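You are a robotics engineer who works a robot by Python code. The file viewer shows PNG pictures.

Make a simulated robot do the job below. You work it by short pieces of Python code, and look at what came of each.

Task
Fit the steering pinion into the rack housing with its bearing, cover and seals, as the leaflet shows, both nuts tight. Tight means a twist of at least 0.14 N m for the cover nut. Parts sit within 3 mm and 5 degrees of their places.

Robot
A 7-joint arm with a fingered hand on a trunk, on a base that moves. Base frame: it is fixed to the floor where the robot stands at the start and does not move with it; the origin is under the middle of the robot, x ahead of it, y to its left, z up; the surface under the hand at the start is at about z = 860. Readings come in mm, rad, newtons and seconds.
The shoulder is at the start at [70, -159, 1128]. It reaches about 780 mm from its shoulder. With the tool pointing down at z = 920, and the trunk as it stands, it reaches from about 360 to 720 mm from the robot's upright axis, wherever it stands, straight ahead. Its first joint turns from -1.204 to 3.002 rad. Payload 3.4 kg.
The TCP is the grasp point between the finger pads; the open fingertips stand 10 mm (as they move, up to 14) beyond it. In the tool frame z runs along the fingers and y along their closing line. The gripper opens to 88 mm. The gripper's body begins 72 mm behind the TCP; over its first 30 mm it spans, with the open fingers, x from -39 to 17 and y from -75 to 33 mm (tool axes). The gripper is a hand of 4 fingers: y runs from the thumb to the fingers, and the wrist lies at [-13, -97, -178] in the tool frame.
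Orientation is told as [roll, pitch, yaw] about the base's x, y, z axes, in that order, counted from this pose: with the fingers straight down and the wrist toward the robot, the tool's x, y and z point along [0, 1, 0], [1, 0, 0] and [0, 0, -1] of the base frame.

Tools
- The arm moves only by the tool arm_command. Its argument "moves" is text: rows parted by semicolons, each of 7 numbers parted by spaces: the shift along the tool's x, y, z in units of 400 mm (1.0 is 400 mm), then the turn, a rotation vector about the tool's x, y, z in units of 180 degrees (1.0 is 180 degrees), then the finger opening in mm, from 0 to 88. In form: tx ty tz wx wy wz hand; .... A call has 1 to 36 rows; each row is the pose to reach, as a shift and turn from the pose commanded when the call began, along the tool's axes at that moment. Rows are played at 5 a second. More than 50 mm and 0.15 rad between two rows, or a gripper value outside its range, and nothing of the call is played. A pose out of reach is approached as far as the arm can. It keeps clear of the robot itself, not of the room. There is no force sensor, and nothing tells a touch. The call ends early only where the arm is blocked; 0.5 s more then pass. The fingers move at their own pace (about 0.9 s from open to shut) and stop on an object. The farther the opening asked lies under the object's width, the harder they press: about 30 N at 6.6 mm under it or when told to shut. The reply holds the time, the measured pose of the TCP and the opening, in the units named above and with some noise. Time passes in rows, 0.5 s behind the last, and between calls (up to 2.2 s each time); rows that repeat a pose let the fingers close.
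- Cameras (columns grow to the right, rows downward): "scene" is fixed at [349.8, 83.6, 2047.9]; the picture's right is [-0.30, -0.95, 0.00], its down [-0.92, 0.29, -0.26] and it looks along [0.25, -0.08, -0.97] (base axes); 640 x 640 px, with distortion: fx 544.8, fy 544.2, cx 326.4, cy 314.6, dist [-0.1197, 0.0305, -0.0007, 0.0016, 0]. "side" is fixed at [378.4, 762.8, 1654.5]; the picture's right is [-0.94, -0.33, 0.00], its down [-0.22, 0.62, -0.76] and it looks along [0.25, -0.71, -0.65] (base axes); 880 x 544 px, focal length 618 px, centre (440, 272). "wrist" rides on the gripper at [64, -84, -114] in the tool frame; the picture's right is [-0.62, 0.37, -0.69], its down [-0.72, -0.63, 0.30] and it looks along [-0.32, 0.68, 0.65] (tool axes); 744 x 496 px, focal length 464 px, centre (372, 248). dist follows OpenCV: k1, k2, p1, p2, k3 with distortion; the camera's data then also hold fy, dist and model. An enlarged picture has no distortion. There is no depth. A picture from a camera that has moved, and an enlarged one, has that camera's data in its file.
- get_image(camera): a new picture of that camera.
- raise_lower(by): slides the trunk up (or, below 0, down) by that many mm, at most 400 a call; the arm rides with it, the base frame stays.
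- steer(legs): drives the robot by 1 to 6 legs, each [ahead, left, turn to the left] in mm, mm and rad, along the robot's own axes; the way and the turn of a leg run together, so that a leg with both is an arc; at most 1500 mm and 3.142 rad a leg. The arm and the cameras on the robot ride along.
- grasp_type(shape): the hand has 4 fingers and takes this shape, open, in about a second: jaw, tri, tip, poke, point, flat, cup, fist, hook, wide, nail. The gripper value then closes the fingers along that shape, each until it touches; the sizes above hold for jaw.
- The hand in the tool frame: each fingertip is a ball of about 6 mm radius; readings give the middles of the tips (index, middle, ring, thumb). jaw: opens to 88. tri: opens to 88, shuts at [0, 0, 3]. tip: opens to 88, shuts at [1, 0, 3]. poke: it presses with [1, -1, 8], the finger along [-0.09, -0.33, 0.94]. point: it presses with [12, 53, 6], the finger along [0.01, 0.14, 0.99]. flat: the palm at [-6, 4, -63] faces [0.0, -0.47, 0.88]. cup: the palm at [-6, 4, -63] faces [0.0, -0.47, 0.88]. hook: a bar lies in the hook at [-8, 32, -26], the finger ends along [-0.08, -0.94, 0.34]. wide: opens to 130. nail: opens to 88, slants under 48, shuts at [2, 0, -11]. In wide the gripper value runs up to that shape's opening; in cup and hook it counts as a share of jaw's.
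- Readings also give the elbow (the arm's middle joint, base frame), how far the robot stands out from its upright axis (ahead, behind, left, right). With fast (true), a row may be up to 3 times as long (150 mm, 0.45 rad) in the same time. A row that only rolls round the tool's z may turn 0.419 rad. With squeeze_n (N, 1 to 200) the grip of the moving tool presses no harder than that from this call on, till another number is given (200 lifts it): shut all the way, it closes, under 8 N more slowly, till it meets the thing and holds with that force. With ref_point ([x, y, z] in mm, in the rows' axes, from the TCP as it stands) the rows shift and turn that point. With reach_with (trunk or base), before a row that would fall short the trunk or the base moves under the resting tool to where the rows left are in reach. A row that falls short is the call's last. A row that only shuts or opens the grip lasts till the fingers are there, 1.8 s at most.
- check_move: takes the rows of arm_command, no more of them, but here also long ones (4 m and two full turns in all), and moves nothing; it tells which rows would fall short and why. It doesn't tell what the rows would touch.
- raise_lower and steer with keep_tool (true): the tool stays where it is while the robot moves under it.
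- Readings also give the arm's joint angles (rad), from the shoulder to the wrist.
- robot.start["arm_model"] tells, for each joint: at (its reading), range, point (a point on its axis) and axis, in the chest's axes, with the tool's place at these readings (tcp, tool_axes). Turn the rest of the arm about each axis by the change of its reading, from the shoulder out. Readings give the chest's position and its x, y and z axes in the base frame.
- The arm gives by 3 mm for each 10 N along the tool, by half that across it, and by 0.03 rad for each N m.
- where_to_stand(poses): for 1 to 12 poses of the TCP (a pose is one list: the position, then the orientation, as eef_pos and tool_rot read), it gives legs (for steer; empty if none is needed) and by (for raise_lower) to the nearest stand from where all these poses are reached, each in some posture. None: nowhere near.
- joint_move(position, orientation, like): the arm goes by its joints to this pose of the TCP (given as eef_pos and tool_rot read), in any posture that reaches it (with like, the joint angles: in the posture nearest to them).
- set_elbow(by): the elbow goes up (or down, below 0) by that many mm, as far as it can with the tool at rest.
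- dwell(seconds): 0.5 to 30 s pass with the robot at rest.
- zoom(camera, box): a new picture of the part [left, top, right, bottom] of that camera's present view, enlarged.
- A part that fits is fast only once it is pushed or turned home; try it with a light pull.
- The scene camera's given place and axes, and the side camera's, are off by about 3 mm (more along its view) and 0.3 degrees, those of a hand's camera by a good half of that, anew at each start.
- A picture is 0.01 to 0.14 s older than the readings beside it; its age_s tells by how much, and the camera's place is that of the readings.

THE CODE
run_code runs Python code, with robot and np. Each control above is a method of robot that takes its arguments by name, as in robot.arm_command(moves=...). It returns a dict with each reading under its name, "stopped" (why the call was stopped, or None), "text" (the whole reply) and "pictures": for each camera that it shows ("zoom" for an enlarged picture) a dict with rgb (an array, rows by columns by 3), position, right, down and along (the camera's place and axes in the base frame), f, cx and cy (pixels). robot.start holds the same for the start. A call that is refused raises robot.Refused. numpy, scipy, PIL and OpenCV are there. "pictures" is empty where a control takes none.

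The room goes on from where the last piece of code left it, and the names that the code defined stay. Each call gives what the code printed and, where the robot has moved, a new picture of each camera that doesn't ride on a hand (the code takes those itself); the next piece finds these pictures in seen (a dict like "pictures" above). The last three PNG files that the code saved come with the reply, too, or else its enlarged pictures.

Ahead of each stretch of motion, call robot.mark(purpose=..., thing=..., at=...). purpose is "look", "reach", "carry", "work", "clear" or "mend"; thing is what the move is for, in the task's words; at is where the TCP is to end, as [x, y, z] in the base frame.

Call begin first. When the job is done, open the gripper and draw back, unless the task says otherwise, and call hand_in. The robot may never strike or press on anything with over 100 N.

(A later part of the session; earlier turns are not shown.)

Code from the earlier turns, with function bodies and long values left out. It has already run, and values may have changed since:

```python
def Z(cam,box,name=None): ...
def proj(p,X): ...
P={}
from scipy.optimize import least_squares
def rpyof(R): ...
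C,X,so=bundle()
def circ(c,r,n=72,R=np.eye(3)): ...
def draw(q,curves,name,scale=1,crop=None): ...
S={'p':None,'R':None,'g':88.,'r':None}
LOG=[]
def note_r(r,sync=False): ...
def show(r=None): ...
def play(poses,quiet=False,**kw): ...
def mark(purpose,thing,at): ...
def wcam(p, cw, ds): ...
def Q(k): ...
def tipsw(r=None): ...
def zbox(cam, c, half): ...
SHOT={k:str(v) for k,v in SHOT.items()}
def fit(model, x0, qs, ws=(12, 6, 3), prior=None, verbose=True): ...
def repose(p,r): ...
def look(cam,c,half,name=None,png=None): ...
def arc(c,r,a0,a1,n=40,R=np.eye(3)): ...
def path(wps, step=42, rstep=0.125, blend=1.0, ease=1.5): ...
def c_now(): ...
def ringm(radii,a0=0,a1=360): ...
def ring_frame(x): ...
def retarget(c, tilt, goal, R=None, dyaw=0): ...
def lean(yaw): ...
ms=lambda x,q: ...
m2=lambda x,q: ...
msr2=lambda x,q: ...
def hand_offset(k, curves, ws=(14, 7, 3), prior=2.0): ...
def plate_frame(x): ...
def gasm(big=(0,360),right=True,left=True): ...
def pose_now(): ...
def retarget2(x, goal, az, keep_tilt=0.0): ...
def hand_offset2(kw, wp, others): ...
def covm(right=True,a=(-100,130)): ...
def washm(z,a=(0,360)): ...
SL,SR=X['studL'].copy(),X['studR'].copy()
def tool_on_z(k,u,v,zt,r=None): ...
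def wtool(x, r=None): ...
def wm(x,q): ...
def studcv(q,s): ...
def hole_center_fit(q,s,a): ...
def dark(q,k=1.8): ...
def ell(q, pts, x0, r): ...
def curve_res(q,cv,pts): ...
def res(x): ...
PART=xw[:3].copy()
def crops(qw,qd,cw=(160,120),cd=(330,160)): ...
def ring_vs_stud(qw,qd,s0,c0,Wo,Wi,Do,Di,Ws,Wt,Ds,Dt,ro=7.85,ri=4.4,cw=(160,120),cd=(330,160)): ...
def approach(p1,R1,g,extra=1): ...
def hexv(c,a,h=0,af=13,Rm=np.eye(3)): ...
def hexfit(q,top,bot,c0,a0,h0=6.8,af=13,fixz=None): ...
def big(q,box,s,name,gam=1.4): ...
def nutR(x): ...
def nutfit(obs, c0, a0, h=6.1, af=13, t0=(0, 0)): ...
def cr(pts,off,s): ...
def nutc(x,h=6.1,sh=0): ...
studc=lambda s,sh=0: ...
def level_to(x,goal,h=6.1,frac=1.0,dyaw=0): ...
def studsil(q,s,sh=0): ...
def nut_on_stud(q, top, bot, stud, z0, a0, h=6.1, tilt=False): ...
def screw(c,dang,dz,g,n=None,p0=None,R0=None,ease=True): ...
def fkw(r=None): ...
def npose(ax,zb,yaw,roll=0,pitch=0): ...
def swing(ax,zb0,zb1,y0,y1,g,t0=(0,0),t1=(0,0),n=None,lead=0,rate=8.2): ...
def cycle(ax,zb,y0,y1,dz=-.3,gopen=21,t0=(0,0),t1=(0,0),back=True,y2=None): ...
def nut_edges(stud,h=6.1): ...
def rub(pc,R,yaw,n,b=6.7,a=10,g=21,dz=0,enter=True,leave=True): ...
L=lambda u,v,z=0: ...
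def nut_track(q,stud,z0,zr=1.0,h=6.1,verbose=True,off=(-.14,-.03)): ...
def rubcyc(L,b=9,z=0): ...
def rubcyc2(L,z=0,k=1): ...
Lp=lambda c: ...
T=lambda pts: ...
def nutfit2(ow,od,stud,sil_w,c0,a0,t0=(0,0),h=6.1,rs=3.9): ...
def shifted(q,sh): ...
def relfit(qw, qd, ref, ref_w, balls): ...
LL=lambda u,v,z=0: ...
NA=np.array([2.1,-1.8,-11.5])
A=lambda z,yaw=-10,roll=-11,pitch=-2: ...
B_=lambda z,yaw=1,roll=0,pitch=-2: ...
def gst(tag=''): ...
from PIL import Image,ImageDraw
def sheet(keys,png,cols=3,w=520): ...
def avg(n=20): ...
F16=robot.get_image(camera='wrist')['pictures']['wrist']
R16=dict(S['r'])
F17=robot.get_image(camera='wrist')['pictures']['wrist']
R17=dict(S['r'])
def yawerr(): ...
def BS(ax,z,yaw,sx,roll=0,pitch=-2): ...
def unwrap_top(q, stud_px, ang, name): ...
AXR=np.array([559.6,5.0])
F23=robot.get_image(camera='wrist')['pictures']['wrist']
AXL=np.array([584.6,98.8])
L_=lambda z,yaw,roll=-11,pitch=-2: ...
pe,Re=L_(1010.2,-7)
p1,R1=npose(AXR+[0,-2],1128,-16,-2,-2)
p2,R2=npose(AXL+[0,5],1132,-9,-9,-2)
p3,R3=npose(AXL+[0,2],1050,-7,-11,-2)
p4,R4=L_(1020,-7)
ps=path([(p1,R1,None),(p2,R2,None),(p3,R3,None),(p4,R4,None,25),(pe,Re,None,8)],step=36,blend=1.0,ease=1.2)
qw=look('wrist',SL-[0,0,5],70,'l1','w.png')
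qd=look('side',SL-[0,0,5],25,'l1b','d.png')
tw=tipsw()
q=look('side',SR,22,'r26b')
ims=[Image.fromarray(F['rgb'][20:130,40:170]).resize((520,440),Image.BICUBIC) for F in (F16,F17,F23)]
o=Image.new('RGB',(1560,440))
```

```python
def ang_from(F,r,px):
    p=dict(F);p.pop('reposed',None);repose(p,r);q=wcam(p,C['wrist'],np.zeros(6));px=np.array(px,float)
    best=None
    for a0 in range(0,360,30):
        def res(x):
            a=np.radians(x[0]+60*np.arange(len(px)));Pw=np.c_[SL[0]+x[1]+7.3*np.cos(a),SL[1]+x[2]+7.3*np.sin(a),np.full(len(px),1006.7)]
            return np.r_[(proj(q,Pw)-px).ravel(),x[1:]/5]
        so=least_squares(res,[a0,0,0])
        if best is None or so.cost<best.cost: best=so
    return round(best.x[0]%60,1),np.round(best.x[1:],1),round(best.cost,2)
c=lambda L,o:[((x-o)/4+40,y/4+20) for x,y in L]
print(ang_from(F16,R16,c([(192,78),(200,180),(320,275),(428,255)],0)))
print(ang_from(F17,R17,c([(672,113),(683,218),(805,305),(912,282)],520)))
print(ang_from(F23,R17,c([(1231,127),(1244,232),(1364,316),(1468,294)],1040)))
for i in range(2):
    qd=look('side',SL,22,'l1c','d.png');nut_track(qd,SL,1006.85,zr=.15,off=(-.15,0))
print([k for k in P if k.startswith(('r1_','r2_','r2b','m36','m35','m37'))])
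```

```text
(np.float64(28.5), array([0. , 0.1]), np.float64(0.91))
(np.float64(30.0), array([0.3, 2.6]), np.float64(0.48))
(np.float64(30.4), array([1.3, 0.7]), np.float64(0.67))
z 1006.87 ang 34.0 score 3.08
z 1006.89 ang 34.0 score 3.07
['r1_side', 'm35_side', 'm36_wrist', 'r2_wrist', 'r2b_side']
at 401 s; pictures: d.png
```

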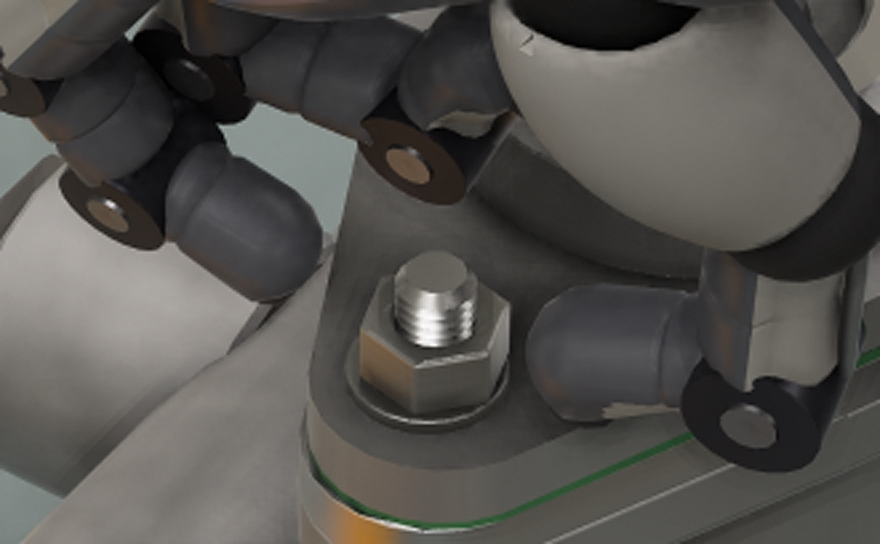

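```python
box=zbox('wrist',SL-[0,0,7],34)
za=robot.zoom(camera='wrist',box=box)['pictures']['zoom'];sa=look('side',SL,22,'l1d')
mark('look','left cover nut',S['p'])
r=robot.dwell(seconds=4);note_r(r)
zb_=robot.zoom(camera='wrist',box=box)['pictures']['zoom'];sb=look('side',SL,22,'l1e')
nut_track(sa,SL,1006.85,zr=.15,off=(-.15,0));nut_track(sb,SL,1006.85,zr=.15,off=(-.15,0))
import cv2
ga=cv2.cvtColor(za['rgb'],cv2.COLOR_RGB2GRAY);gb=cv2.cvtColor(zb_['rgb'],cv2.COLOR_RGB2GRAY)
Image.fromarray(np.dstack([ga,gb,gb])).save('a.png')
pts=cv2.goodFeaturesToTrack(ga,40,.02,15);p2,st,_=cv2.calcOpticalFlowPyrLK(ga,gb,pts,None,winSize=(25,25))
for a,b in sorted(zip(pts[:,0].tolist(),(p2-pts)[:,0].tolist())): print(a,np.round(b,2))
```

```text
z 1006.87 ang 34.0 score 3.07
z 1006.87 ang 34.0 score 3.07
[34.0, 102.0] [-8.46  0.55]
[35.0, 175.0] [-8.74  0.07]
[47.0, 247.0] [-8.77  0.08]
[49.0, 36.0] [-8.49  0.89]
[73.0, 318.0] [-8.55  0.62]
[80.0, 408.0] [-5.63  2.64]
[98.0, 369.0] [-7.64  1.53]
[112.0, 394.0] [-6.17  2.49]
[136.0, 384.0] [-5.05  2.48]
[239.0, 43.0] [-8.18  2.62]
[247.0, 303.0] [-8.59  0.02]
[310.0, 171.0] [-8.45 -3.3 ]
[318.0, 118.0] [-8.97  3.65]
[318.0, 201.0] [-8.72 -2.93]
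[333.0, 304.0] [-9.52 -1.01]
[344.0, 163.0] [-8.42 -2.06]
[345.0, 397.0] [-23.96 -13.47]
[352.0, 188.0] [-8.83 -3.42]
[354.0, 108.0] [-9.19  3.58]
[354.0, 203.0] [-8.71 -1.59]
[362.0, 92.0] [-10.19   4.33]
[364.0, 301.0] [-9.76 -1.37]
[370.0, 266.0] [-6.56  3.7 ]
[379.0, 162.0] [-8.5  -2.64]
[384.0, 124.0] [-9.16  5.99]
[385.0, 186.0] [-8.8  -2.15]
[388.0, 106.0] [-9.09  3.42]
[389.0, 319.0] [-7.22  0.58]
[390.0, 290.0] [-10.03  -2.35]
[396.0, 48.0] [-8.42  0.47]
[403.0, 254.0] [-6.22  3.87]
[415.0, 156.0] [-8.56 -3.83]
[418.0, 281.0] [-9.6  -1.72]
[425.0, 99.0] [-9.22  4.09]
[428.0, 44.0] [-9.07  0.55]
[432.0, 294.0] [-10.26  -2.28]
[438.0, 248.0] [-6.68  3.56]
[459.0, 311.0] [-9.38  0.28]
[465.0, 37.0] [-7.45  0.07]
[593.0, 143.0] [-8.74 -1.51]
at 405 s; pictures: scene, side, a.png
```

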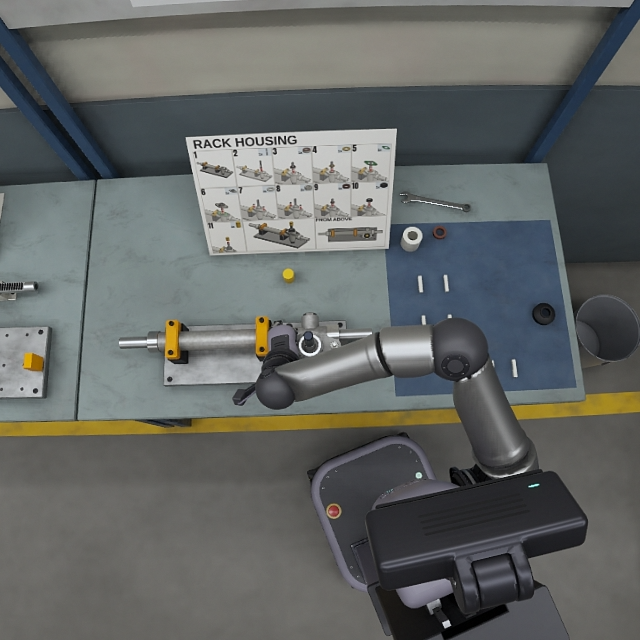

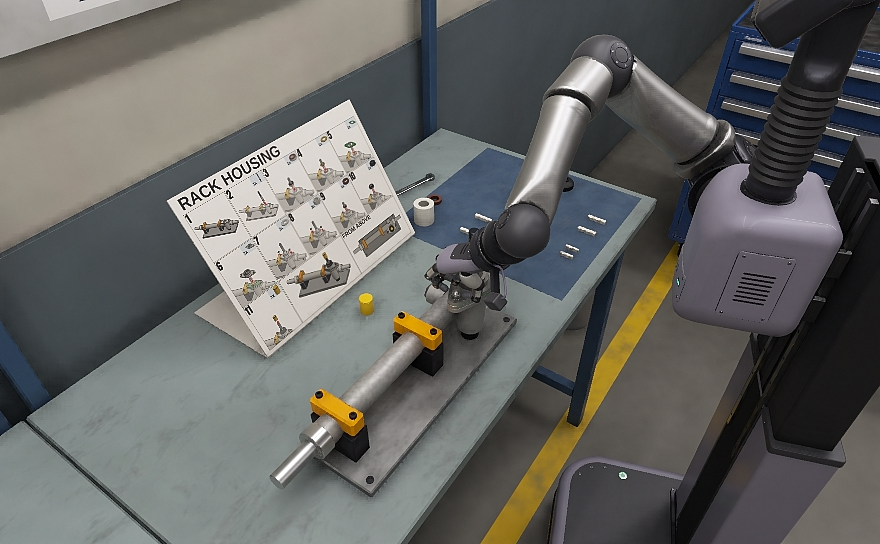

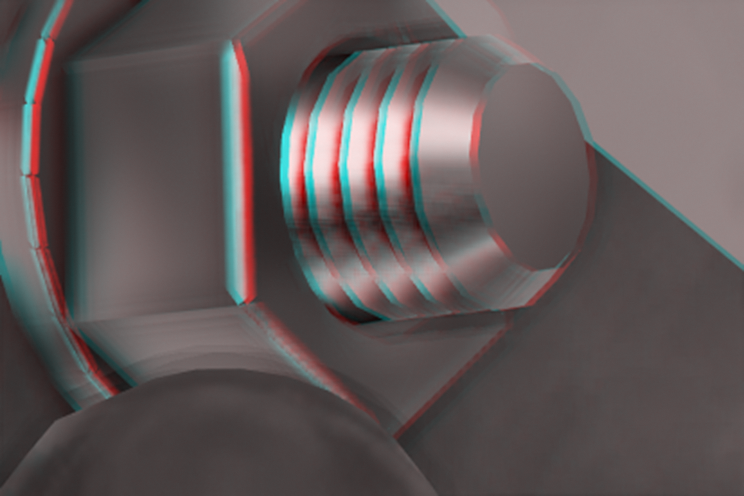

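```python
qw=look('wrist',SL-[0,0,5],70,'l2','w.png');qd=look('side',SL-[0,0,5],25,'l2b','d.png');tw=tipsw()
print(proj(qw,tw[0]),proj(qw,tw[3]),proj(qw,SL));print(proj(qd,tw[0]),proj(qd,tw[3]),proj(qd,SL));gst()
```

```text
[495.98 -11.46] [272.45 444.46] [448.24 222.85]
[255.54 214.97] [596.95 333.21] [434.87 238.47]
 yaw -7.0 w 23.0 idx [  1.9  17.8 -11.2] thb [  1.9 -18.4 -11.8] fk excess(tool) [-0.2 -0.3 -2.2] eef err(tool) [ 0.6 -1.  -0.6]
at 405 s; pictures: w.png, d.png
```

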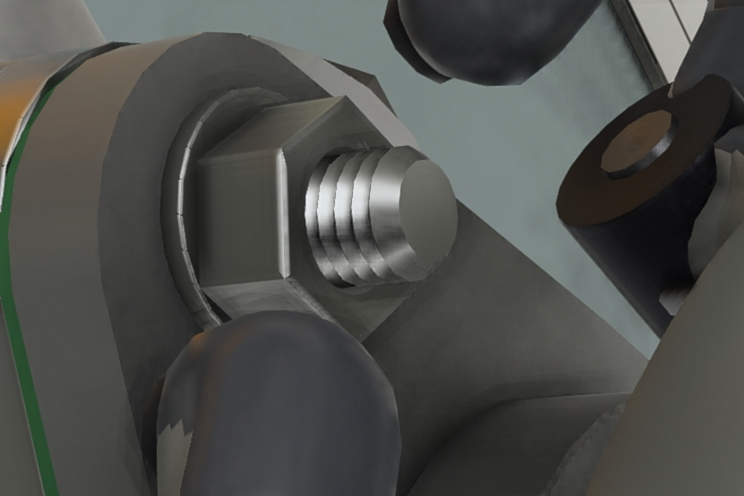

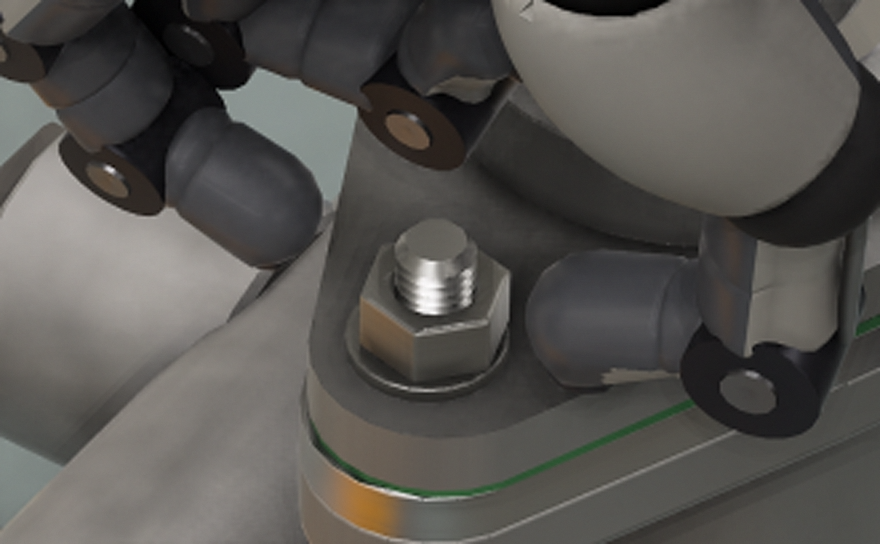

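```python
x=relfit(qw,qd,SL,np.array([429,211.]),[(0,np.array([262,205.])),(3,np.array([593,317.]))]);m=(tw[0]+tw[3])/2+x-SL;print(x,m,S['R'].T@m)
if abs(m[1])<1.6:
    AXL=AXL-np.array([m[0]*.5,(m[1]-.3)*.8])
    mark('work','left cover nut',L_(1005.6,-40)[0])
    play([(*L_(1009.6,-3),23),(*L_(1009.6,-3),0),(*L_(1007.5,-3),0),(*L_(1005.3,-3),0)],quiet=True,squeeze_n=12);gst('closed');yawerr()
    qw=look('wrist',SL-[0,0,5],70,'l3','a.png')
    if S['r']['gripper_width']>6.9:
        play(swing(AXL,1005.4,1005.6,-3,-21,0,(-11,-2),(-11,-2),rate=6),quiet=True,squeeze_n=20);gst('-21');yawerr()
    qw=look('wrist',SL-[0,0,5],70,'l4','w.png');qd=look('side',SL-[0,0,5],25,'l4b','d.png');nut_track(qd,SL,1006.85,zr=.15,off=(-.15,0))
```

```text
[ 0.46 -1.78  0.11] [ 0.43  1.14 -1.93] [1.54 0.22 1.68]
closed yaw -3.0 w 9.4 idx [ 2.9  9.  -9.2] thb [  1.5 -12.5 -13.1] fk excess(tool) [-0.5  0.5 -4.3] eef err(tool) [-0.5 -0.3 -2.6]
   rot err [-0.1   0.09 -0.  ]
-21 yaw -21.0 w 8.5 idx [  1.6  10.4 -10.3] thb [ -1.4 -12.  -11.8] fk excess(tool) [ 0.1  0.9 -4.7] eef err(tool) [ 0.4  1.1 -2.8]
   rot err [-0.29  0.37 -0.43]
z 1006.62 ang 30.5 score 1.83
at 408 s; pictures: scene, side, a.png, w.png, d.png
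```

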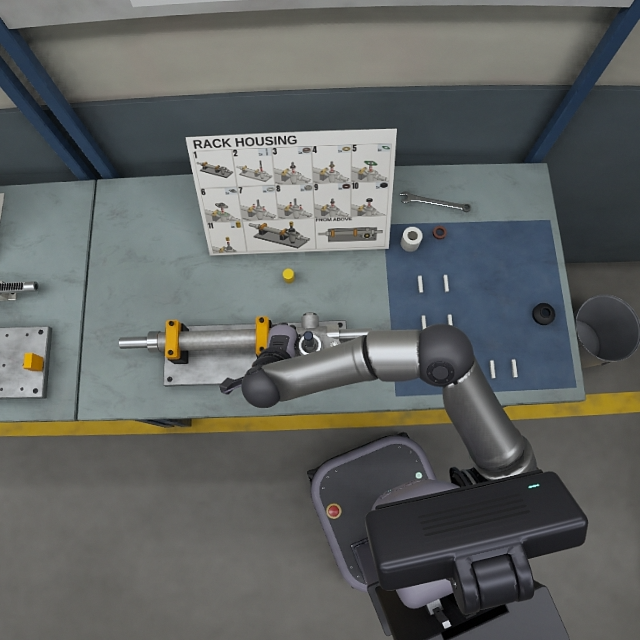

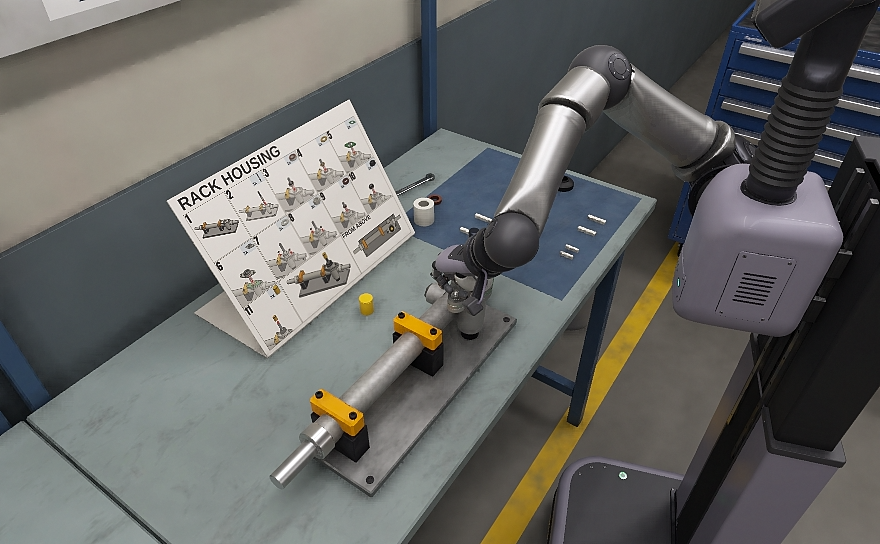

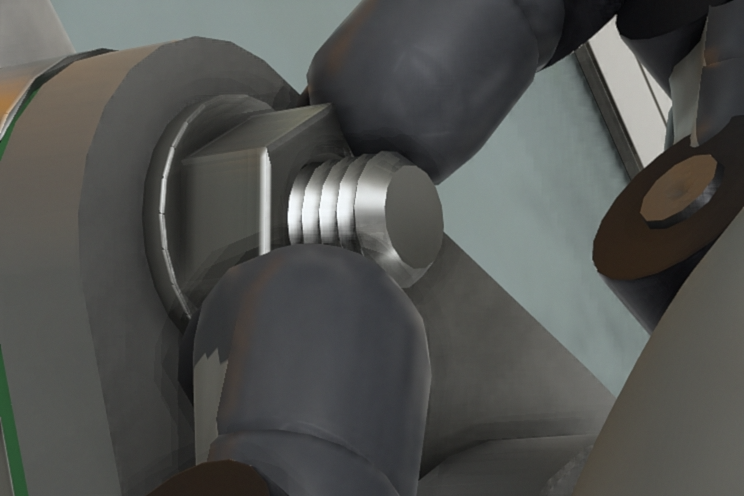

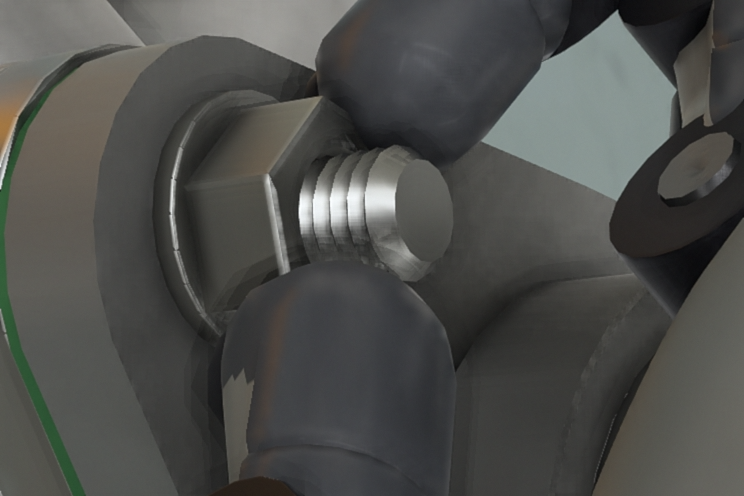

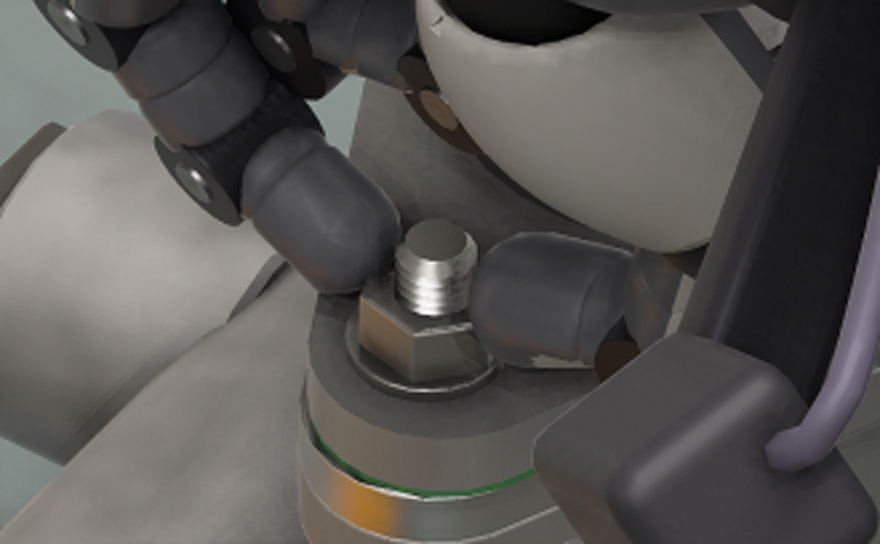

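```python
def sw2(ax,z,y0,y1,s0,s1,roll,n):
    v=np.ones(n);v[0]=v[-1]=.5;t=np.cumsum(v)/v.sum()
    return [(*BS(ax,z,y0+(y1-y0)*s,s0+(s1-s0)*s,roll),0) for s in t]
play(sw2(AXL,1005.6,-21,-31,0,-1.0,-11,3),quiet=True,squeeze_n=22);gst('-31');yawerr()
qw=look('wrist',SL-[0,0,5],70,'l5','w.png');qd=look('side',SL-[0,0,5],25,'l5b','d.png');nut_track(qd,SL,1006.85,zr=.15,off=(-.15,0))
```

```text
-31 yaw -31.0 w 9.2 idx [  3.    8.9 -10. ] thb [ -0.1 -12.5 -11.9] fk excess(tool) [-0.3  0.5 -4.2] eef err(tool) [-1.6  0.7 -2.9]
   rot err [-0.17  0.26 -0.04]
z 1006.68 ang 29.5 score 1.53
at 410 s; pictures: scene, side, w.png, d.png
```

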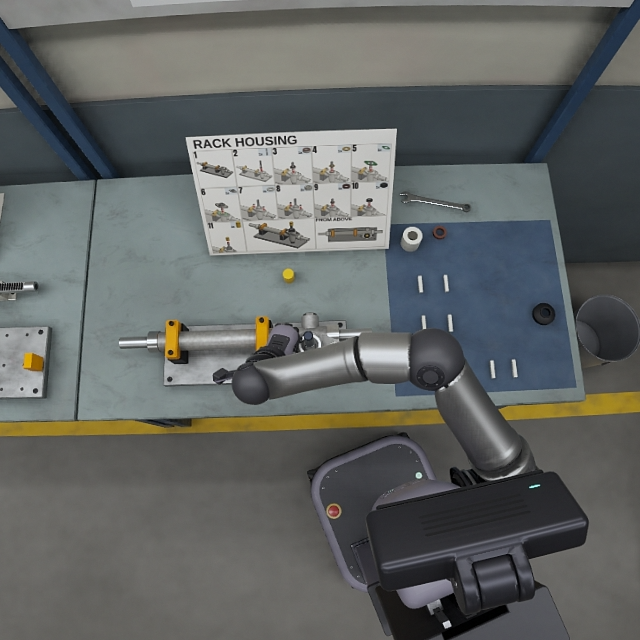

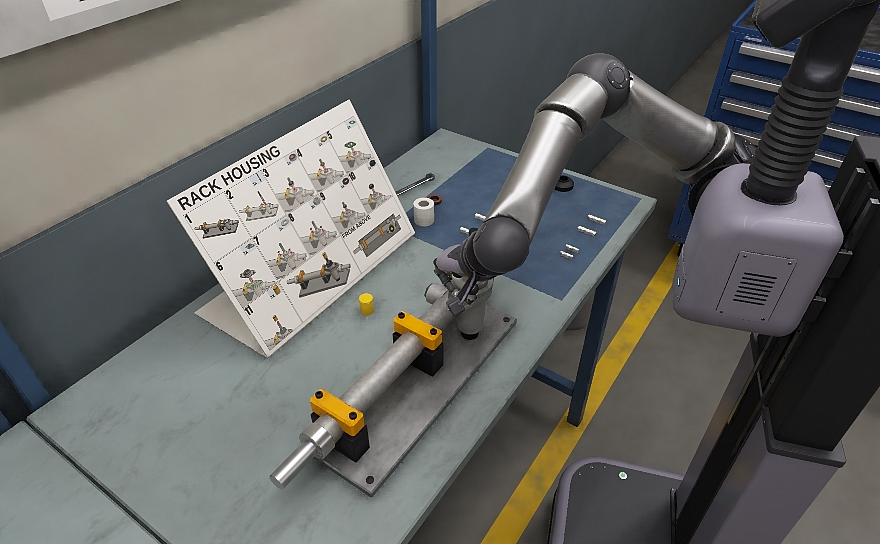

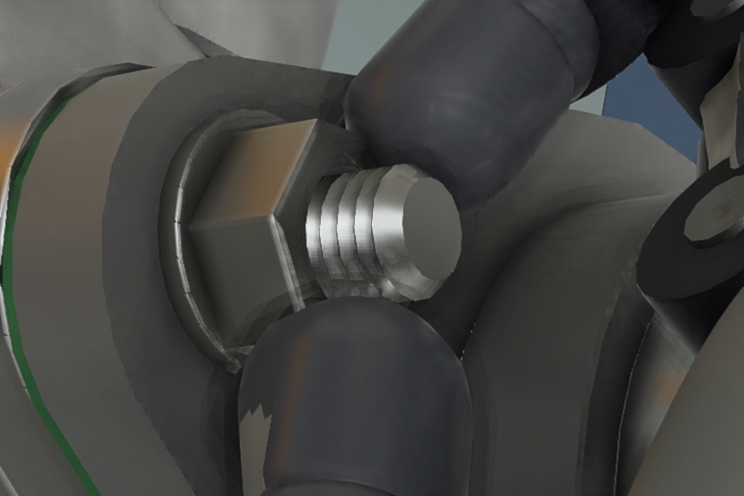

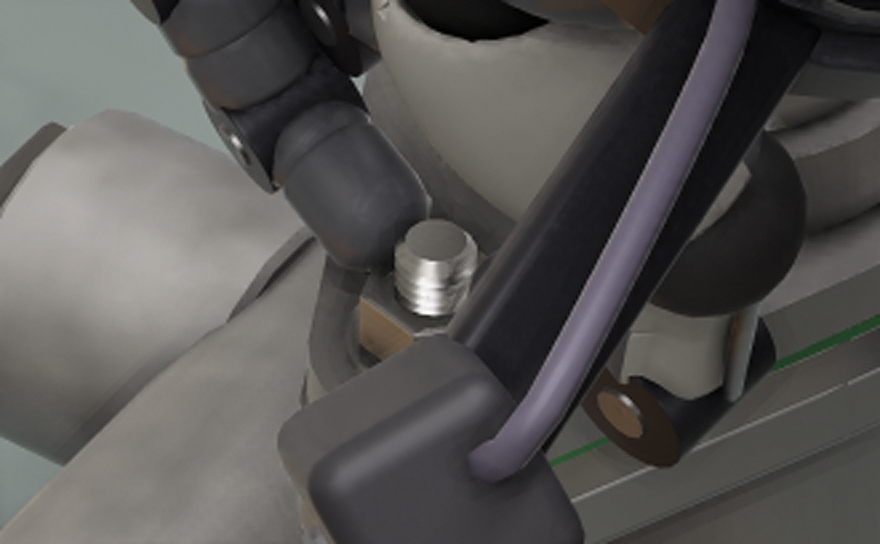

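```python
print(PART)
a=Z('scene',[300,185,400,225],'a.png');b=Z('side',[150,240,290,345],'b.png')
qs=look('scene',[771,-325,870],45,'seal0','c.png')
```

```text
[ 1.79 -1.34 -5.41]
at 410 s; pictures: a.png, b.png, c.png
```

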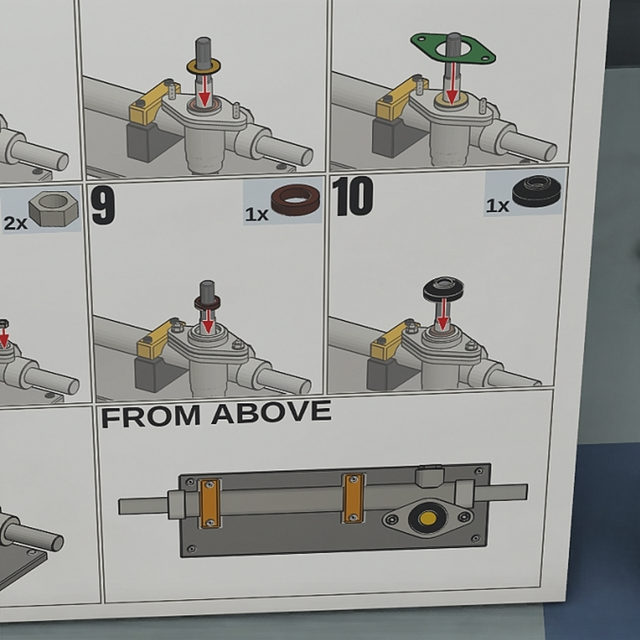

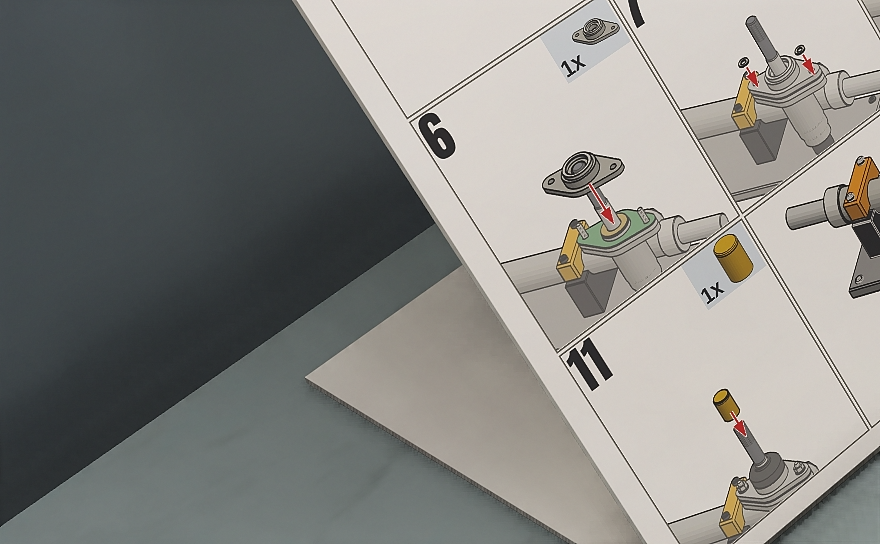

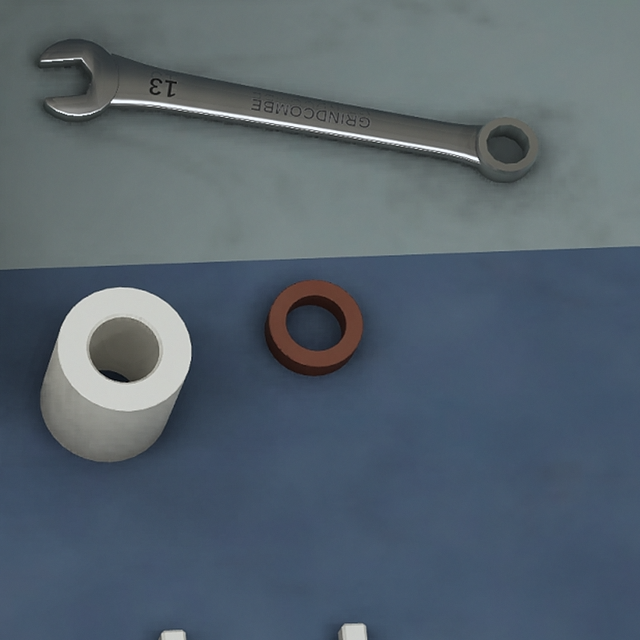

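```python
qs2=look('side',[771,-325,870],40,'seal0')
xs=fit(lambda x,q:[circ(x,16),circ(x,10)],[771.2,-325,871.6],[qs],ws=(8,4,2),prior=[3,3,.3]);draw(qs,[circ(xs,16),circ(xs,10),arc(xs-[0,0,8],16,100,230,30,np.eye(3))],'a.png')
draw(qs2,[circ(xs,16),circ(xs,10),circ(xs-[0,0,8],16)],'b.png')
mark('clear','left cover nut',npose(AXL+[0,5],1135,-25,-5,-2)[0])
ps=[(*BS(AXL,1008,-31,-.6,-11),23),(*BS(AXL,1010.5,-31,-.3,-11),23),(*BS(AXL,1018,-31,0,-11),23)]
sp,sR,sg=S['p'],S['R'],S['g'];S['p'],S['R'],S['g']=ps[-1]
p2,R2=npose(AXL+[0,4],1070,-29,-11,-2);p3,R3=npose(AXL+[8,2],1140,-28,-5,-1)
ps+=path([(p2,R2,None),(p3,R3,None)],step=38,blend=1,ease=1)
S['p'],S['R'],S['g']=sp,sR,sg
for p,R,g in ps: print(np.round(p+R@NA,1),np.round(np.degrees(rpyof(R)),1),g)
play(ps,quiet=True);gst()
r=robot.grasp_type(shape='tip');S['g']=88;note_r(r);show()
qd=look('side',SL,22,'l6b');nut_track(qd,SL,1006.85,zr=.15,off=(-.15,0));qd=look('side',SR,22,'r27b','d.png');nut_track(qd,SR,1006.95,zr=.15)
```

```text
fit [ 771.15 -324.99  871.55] median px 0.49 inl [(146, 146)]
[ 584.1   97.6 1008. ] [-11.  -2. -31.] 23
[ 584.2   97.9 1010.5] [-11.  -2. -31.] 23
[ 584.4   98.1 1018. ] [-11.  -2. -31.] 23
[ 584.4   99.7 1039. ] [-11.   -2.  -30.2] 23.0
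[ 585.6  101.7 1079. ] [-10.1  -1.8 -28.9] 23.0
[ 590.   100.7 1119. ] [ -6.8  -1.3 -28.3] 23.0
[ 592.4  100.1 1140. ] [ -5.  -1. -28.] 23
 yaw -28.0 w 22.9 idx [ 2.2 18.5 -9.9] thb [  2.1 -18.  -11.5] fk excess(tool) [-0.9 -0.9 -2. ] eef err(tool) [ 0.5  0.1 -0.7]
t 412.4 pos [ 593.1   96.9 1129. ] rpy deg [ -4.98  -1.2  -27.67] w 79.1 stopped None | err [0.41 0.44 0.24] [-0.08 -0.19  0.33]
   tips [[-0.1, 47.8, 2.4], [-7.1, -3.1, -39.4], [-20.9, -6.0, -47.4], [0.6, -49.9, 2.1]] q [2.388, -0.056, 1.244, 1.403, 1.819, 1.682, -1.346]
z 1006.83 ang 31.5 score 1.95
z 1006.97 ang 26.5 score 2.49
at 413 s; pictures: scene, side, a.png, b.png, d.png
```

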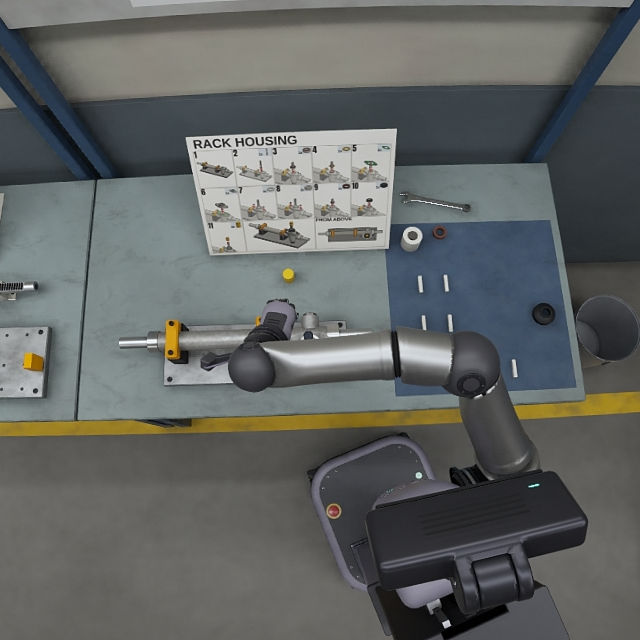

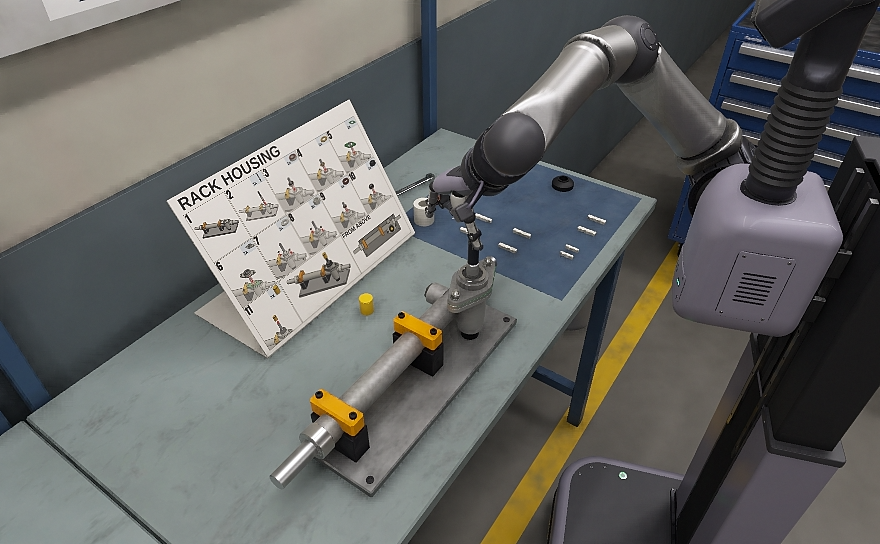

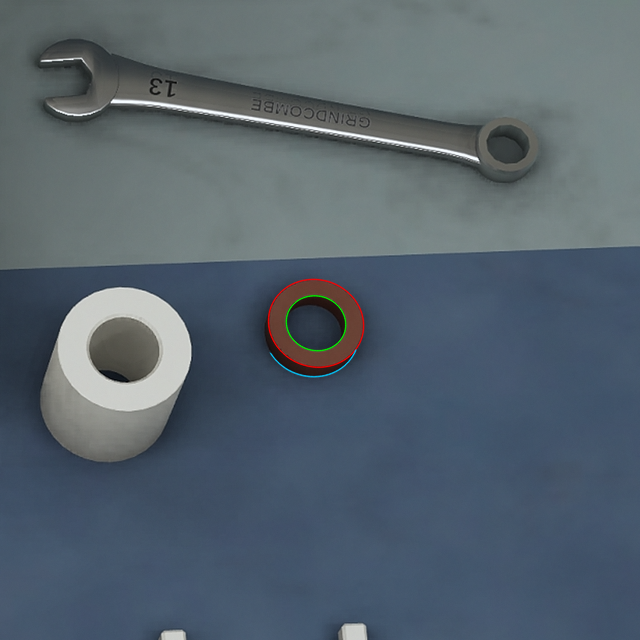

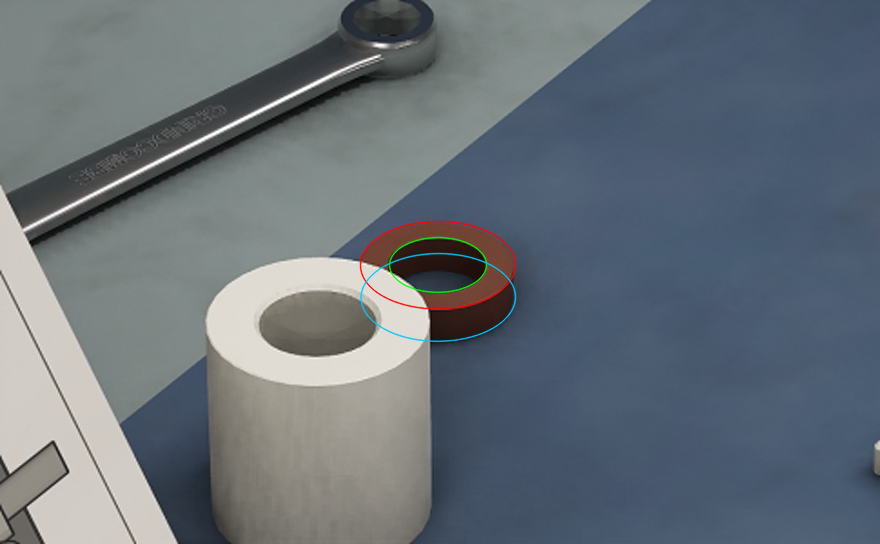

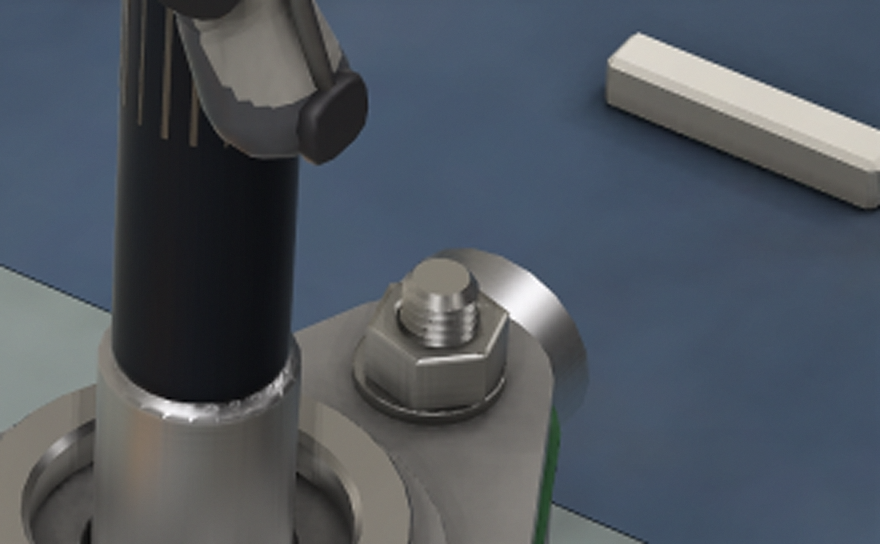

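```python
for i,r in enumerate(LOG[:130]):
    if 'joint angles' not in r or r['shape'] not in('tip','nail','tri'): continue
    tw=tipsw(r)
    if tw[0,2]<900 or (abs(r['tool_rot'][0])>.3 and tw[0,2]<1125):
        print(i,r['t'],r['shape'],'w',r['gripper_width'],np.round(np.degrees(r['tool_rot'])),'idx',np.round(tw[0],1),'thb',np.round(tw[3],1),'fkz-eefz',round(fkw(r)[0][2]-r['eef_pos'][2],1),r['fingertips'][0],r['fingertips'][3])
print({k:np.round(v,1).tolist() for k,v in X.items() if any(s in k for s in('bear','seal','boot','cap','shim','mat'))})
```

```text
.0 [0.7, 21.8, -9.5] [1.7, -25.3, -10.9]
29 64.8 nail w 34.1 [33.  1. 20.] idx [ 593.9   59.1 1048.3] thb [ 549.6   43.1 1050.9] fkz-eefz 1.0 [0.7, 21.8, -9.5] [1.7, -25.3, -10.9]
30 66.6 nail w 33.8 [34.  1. 20.] idx [ 595.    56.5 1003.4] thb [ 550.7   40.3 1007.4] fkz-eefz 0.6 [0.3, 22.6, -9.7] [2.0, -24.6, -12.4]
31 68.1 nail w 46.7 [34.  1. 20.] idx [ 602.4   58.  1003.5] thb [ 546.9   39.  1006.2] fkz-eefz 0.7 [-0.3, 30.1, -10.6] [1.5, -28.5, -11.3]
32 71.4 nail w 79.9 [25.  0.  0.] idx [ 608.2 -241.5  894.1] thb [ 518.6 -241.2  894.7] fkz-eefz 1.6 [-0.6, 44.1, 3.8] [0.1, -45.5, 3.5]
33 73.1 nail w 79.8 [25.  0.  0.] idx [ 611.3 -242.4  868.3] thb [ 521.7 -242.1  868.9] fkz-eefz 2.9 [-0.6, 44.1, 3.8] [0.1, -45.5, 3.5]
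34 74.7 nail w 56.8 [25.  0.  0.] idx [ 593.2 -244.1  877.6] thb [ 541.7 -245.2  877.8] fkz-eefz 1.8 [0.9, 26.0, -6.5] [0.1, -25.5, -7.1]
35 75.6 tip w 83.2 [25.  0.  0.] idx [ 616.4 -241.2  869.6] thb [ 518.9 -240.5  869.6] fkz-eefz 1.8 [0.1, 49.2, 1.9] [0.9, -48.3, 2.3]
36 78.5 tip w 55.8 [25.  0.  0.] idx [ 598.4 -258.2  867.3] thb [ 530.  -258.5  867.3] fkz-eefz 2.4 [-0.2, 30.9, 3.6] [-0.3, -37.5, 3.5]
37 82.6 tip w 55.0 [25.  0. -5.] idx [ 604.8   46.6 1102.4] thb [ 537.6   52.3 1102.2] fkz-eefz 2.2 [0.2, 30.0, 3.3] [-0.3, -37.5, 3.5]
38 84.7 tip w 55.0 [25.  0. -5.] idx [ 601.6   49.6 1007.5] thb [ 534.3   54.8 1007.1] fkz-eefz 2.1 [0.2, 30.0, 3.3] [-0.3, -37.5, 3.5]
39 86.1 tip w 55.0 [25.  0. -5.] idx [604.3  49.5 997.6] thb [537.   54.7 997.2] fkz-eefz 2.7 [0.2, 30.0, 3.3] [-0.3, -37.5, 3.5]
40 87.6 tip w 80.0 [25.  0. -5.] idx [619.8  47.8 997.4] thb [528.9  55.3 999. ] fkz-eefz 2.2 [-0.1, 45.1, 3.4] [0.5, -46.1, 2.0]
41 91.0 tip w 73.8 [27. -0.  0.] idx [ 698.6 -264.7  909.5] thb [ 621.7 -265.8  910.9] fkz-eefz 1.9 [0.1, 39.6, 5.0] [0.0, -37.3, 2.9]
42 91.7 tip w 65.8 [27. -0.  0.] idx [ 699.  -265.9  911.1] thb [ 619.9 -265.5  909.9] fkz-eefz 1.3 [-0.4, 40.0, 3.2] [-0.4, -39.1, 4.0]
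43 93.1 tip w 65.6 [27. -0.  0.] idx [ 694.4 -265.5  884.5] thb [ 615.9 -266.3  884.1] fkz-eefz 2.3 [0.4, 38.4, 2.7] [-0.3, -40.1, 2.3]
44 94.8 tip w 46.4 [27. -0.  0.] idx [ 686.7 -265.3  880.6] thb [ 625.7 -266.5  881.1] fkz-eefz 3.3 [0.6, 29.6, 4.0] [0.0, -31.4, 2.7]
45 96.3 tip w 46.2 [27. -0.  0.] idx [ 688.2 -265.1  922.1] thb [ 627.2 -266.3  922.6] fkz-eefz 2.4 [0.6, 29.6, 4.0] [0.0, -31.4, 2.7]
46 99.9 tip w 46.0 [27.  1. -1.] idx [ 601.4   49.9 1116.9] thb [ 540.4   49.5 1118.5] fkz-eefz 0.7 [0.6, 29.6, 4.0] [0.0, -31.4, 2.7]
47 102.0 tip w 46.0 [26.  1. -1.] idx [ 604.1   51.7 1048.1] thb [ 543.1   51.4 1049.6] fkz-eefz 1.5 [0.6, 29.6, 4.0] [0.0, -31.4, 2.7]
48 104.4 tip w 36.4 [26.  0. -1.] idx [ 597.    49.9 1005.9] thb [ 545.6   52.5 1006.4] fkz-eefz 0.6 [-1.1, 25.2, 2.4] [0.9, -26.2, 2.9]
49 106.6 tip w 68.1 [26.  1. -1.] idx [ 614.4   51.8 1003.8] thb [ 529.9   52.  1004.8] fkz-eefz 1.6 [0.7, 41.6, 3.4] [0.1, -42.9, 3.0]
50 107.5 nail w 85.6 [26.  1. -1.] idx [ 620.4   50.2 1005.1] thb [ 522.9   51.  1007.4] fkz-eefz 1.6 [-0.1, 47.5, 1.6] [0.2, -50.0, 0.3]
51 111.6 nail w 26.3 [-10.  -0. -40.] idx [ 518.7 -118.1  892.8] thb [489.2 -92.8 893.6] fkz-eefz 2.9 [1.1, 19.6, -11.4] [1.4, -19.2, -12.4]
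52 112.9 nail w 26.2 [-10.  -0. -40.] idx [ 516.5 -118.2  867.4] thb [487.1 -92.9 868.2] fkz-eefz 2.2 [1.1, 19.6, -11.4] [1.4, -19.2, -12.4]
53 114.4 nail w 13.5 [-10.  -0. -40.] idx [ 512.9 -111.1  867.2] thb [493.8 -94.9 866.7] fkz-eefz 1.9 [2.3, 11.2, -12.1] [2.5, -13.9, -11.8]
54 116.0 nail w 10.1 [-10.   0. -40.] idx [ 510.4 -111.1  898.6] thb [492.9 -97.3 899.7] fkz-eefz 2.3 [3.0, 9.9, -10.0] [2.1, -12.3, -10.9]
56 123.2 nail w 26.3 [  0.   0. -35.] idx [489.8 -17.  889.2] thb [458.9   7.  889.4] fkz-eefz 1.5 [0.7, 18.4, -10.4] [2.6, -20.7, -10.6]
57 124.6 nail w 26.5 [  0.  -0. -35.] idx [487.5 -17.6 865.8] thb [456.6   6.4 865.8] fkz-eefz 2.0 [0.7, 18.4, -10.4] [2.6, -20.7, -10.6]
58 125.5 nail w 13.4 [  0.  -0. -35.] idx [482.8  -9.8 866. ] thb [462.3   3.6 867. ] fkz-eefz 2.3 [3.1, 10.2, -11.1] [2.3, -14.3, -12.3]
59 126.7 nail w 9.0 [  0.   0. -35.] idx [480.5  -9.  883.3] thb [461.5   3.2 885.3] fkz-eefz 1.3 [3.0, 8.2, -9.0] [2.0, -14.4, -11.0]
60 128.7 nail w 9.3 [  0.   0. -35.] idx [480.1  -9.  883. ] thb [461.1   3.2 885. ] fkz-eefz 1.4 [3.0, 8.2, -9.0] [2.0, -14.4, -11.0]
65 139.2 nail w 25.3 [ -0.  -0. -30.] idx [543.6 -62.9 880.2] thb [509.4 -43.  879.9] fkz-eefz 1.1 [1.1, 19.6, -11.4] [1.2, -20.0, -11.1]
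66 140.2 nail w 25.5 [ -0.  -0. -30.] idx [543.1 -62.1 865.8] thb [509.7 -43.8 866. ] fkz-eefz 1.8 [2.1, 18.1, -10.9] [1.2, -20.0, -11.1]
67 141.1 nail w 12.9 [ -0.  -0. -30.] idx [537.4 -57.  866.7] thb [515.9 -46.1 866.5] fkz-eefz 1.2 [2.9, 9.8, -11.4] [1.7, -14.3, -11.3]
68 142.4 nail w 10.2 [ -0.  -0. -30.] idx [524.5 -54.4 887.3] thb [503.9 -43.6 888.7] fkz-eefz 0.5 [2.9, 9.2, -11.0] [1.9, -14.0, -12.4]
69 144.4 nail w 10.2 [ -0.  -0. -30.] idx [524.6 -54.3 887.2] thb [504.  -43.6 888.6] fkz-eefz 0.4 [2.9, 9.2, -11.0] [1.9, -14.0, -12.4]
74 155.4 nail w 25.9 [  0.  -0. -41.] idx [ 727.4 -547.   885.1] thb [ 697.9 -522.1  886.4] fkz-eefz 2.5 [1.6, 19.1, -11.3] [1.0, -19.5, -12.6]
75 157.0 nail w 25.9 [  0.  -0. -42.] idx [ 725.1 -547.9  871.5] thb [ 696.  -522.6  872.8] fkz-eefz 3.7 [1.6, 19.1, -11.3] [1.0, -19.5, -12.6]
76 157.7 nail w 25.9 [  0.   0. -42.] idx [ 725.1 -546.   867. ] thb [ 696.2 -520.4  868.3] fkz-eefz 4.8 [1.6, 19.1, -11.3] [1.0, -19.5, -12.6]
77 159.1 nail w 9.0 [  0.   0. -42.] idx [ 718.3 -538.3  867.1] thb [ 702.  -523.8  867.9] fkz-eefz 4.4 [2.4, 9.1, -11.2] [2.1, -12.7, -12.0]
98 228.9 nail w 26.2 [ -7.  -3. -29.] idx [ 787.9 -532.6  876.6] thb [ 753.9 -513.9  875.2] fkz-eefz 3.1 [1.6, 18.7, -10.6] [1.5, -20.2, -11.0]
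99 229.8 nail w 26.2 [ -7.  -2. -26.] idx [ 790.8 -535.7  866.8] thb [ 755.8 -518.8  866. ] fkz-eefz 4.8 [1.6, 18.7, -10.6] [1.5, -20.2, -11.0]
100 231.2 nail w 8.8 [ -7.  -2. -26.] idx [ 781.9 -529.6  866.3] thb [ 762.6 -521.8  866.2] fkz-eefz 4.5 [3.3, 8.0, -10.7] [1.8, -12.8, -11.1]
105 243.9 nail w 24.1 [-18.  -0.  -4.] idx [ 603.9  102.  1033.7] thb [ 567.   104.6 1035. ] fkz-eefz 1.2 [1.9, 18.0, -10.8] [1.6, -19.0, -12.1]
106 244.8 tip w 81.6 [-18.   0.  -4.] idx [ 633.3   94.6 1021.5] thb [ 538.   101.3 1021.2] fkz-eefz 1.4 [0.4, 47.9, 2.3] [0.6, -47.6, 2.5]
107 246.9 tip w 20.4 [-18.   0.  -4.] idx [ 599.7   96.1 1021.2] thb [ 568.4   98.5 1021.9] fkz-eefz 1.3 [-0.2, 14.3, 2.9] [-0.2, -17.1, 2.2]
108 252.8 tip w 23.6 [-18.   0.  -4.] idx [ 601.5  108.9 1009.3] thb [ 569.7  111.9 1010.3] fkz-eefz 1.4 [0.8, 15.2, 3.4] [1.3, -16.8, 2.2]
109 255.6 tip w 19.9 [-18.  -0.  -4.] idx [ 603.5  107.5 1009.1] thb [ 570.1  111.4 1009.8] fkz-eefz 0.7 [-0.5, 16.9, 4.1] [0.8, -16.6, 2.9]
110 263.3 tip w 23.8 [-18.  -0.  -4.] idx [ 604.2  109.1 1007.2] thb [ 570.8  112.3 1008.5] fkz-eefz 1.9 [0.3, 17.2, 3.2] [0.7, -16.4, 1.6]
111 271.1 tip w 22.1 [-18.  -0.  -4.] idx [ 602.5  108.7 1007.9] thb [ 568.5  110.7 1008.2] fkz-eefz -0.2 [0.3, 17.2, 3.2] [-0.2, -16.9, 3.0]
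112 278.9 tip w 23.3 [-18.  -0.  -4.] idx [ 602.8  108.6 1006.1] thb [ 569.1  111.  1006.7] fkz-eefz 2.0 [0.3, 17.2, 3.2] [0.1, -16.6, 2.6]
113 281.9 tip w 20.7 [-18.  -0.  -4.] idx [ 603.   108.7 1005.9] thb [ 569.4  110.8 1007.6] fkz-eefz 1.8 [0.4, 16.6, 4.1] [-0.3, -17.1, 2.5]
114 284.0 tip w 20.0 [-18.  -0.  -4.] idx [ 602.7   95.4 1006.5] thb [ 568.5   97.3 1007.7] fkz-eefz 0.8 [0.4, 16.6, 4.1] [-0.4, -17.7, 3.0]
120 295.9 tip w 25.4 [-20.  -0.  36.] idx [ 598.1  108.1 1005.3] thb [ 570.4   87.9 1006.7] fkz-eefz 1.4 [-0.4, 16.6, 3.2] [-1.0, -17.7, 1.7]
121 297.5 tip w 3.2 [-20.  -0.  36.] idx [ 593.1  106.1 1006.4] thb [ 578.4   95.  1007.4] fkz-eefz -0.1 [0.0, 11.4, 4.1] [-0.7, -7.0, 3.2]
122 298.8 tip w 1.2 [-19.  -1.  12.] idx [ 589.4  102.5 1007.9] thb [ 579.2   98.9 1010.3] fkz-eefz 1.1 [1.0, 5.3, 3.2] [-1.0, -5.4, 1.2]
{'bearing': [700.7, -438.3, 874.3], 'matFR': [725.2, -598.3, 863.2], 'cap': [769.6, 45.3, 894.2], 'shim': [693.0, -40.0, 863.7], 'boot': [512.1, -483.6, 884.0], 'seal': [771.2, -325.0, 871.6]}
at 413 s; pictures: none, as the robot has not moved
```

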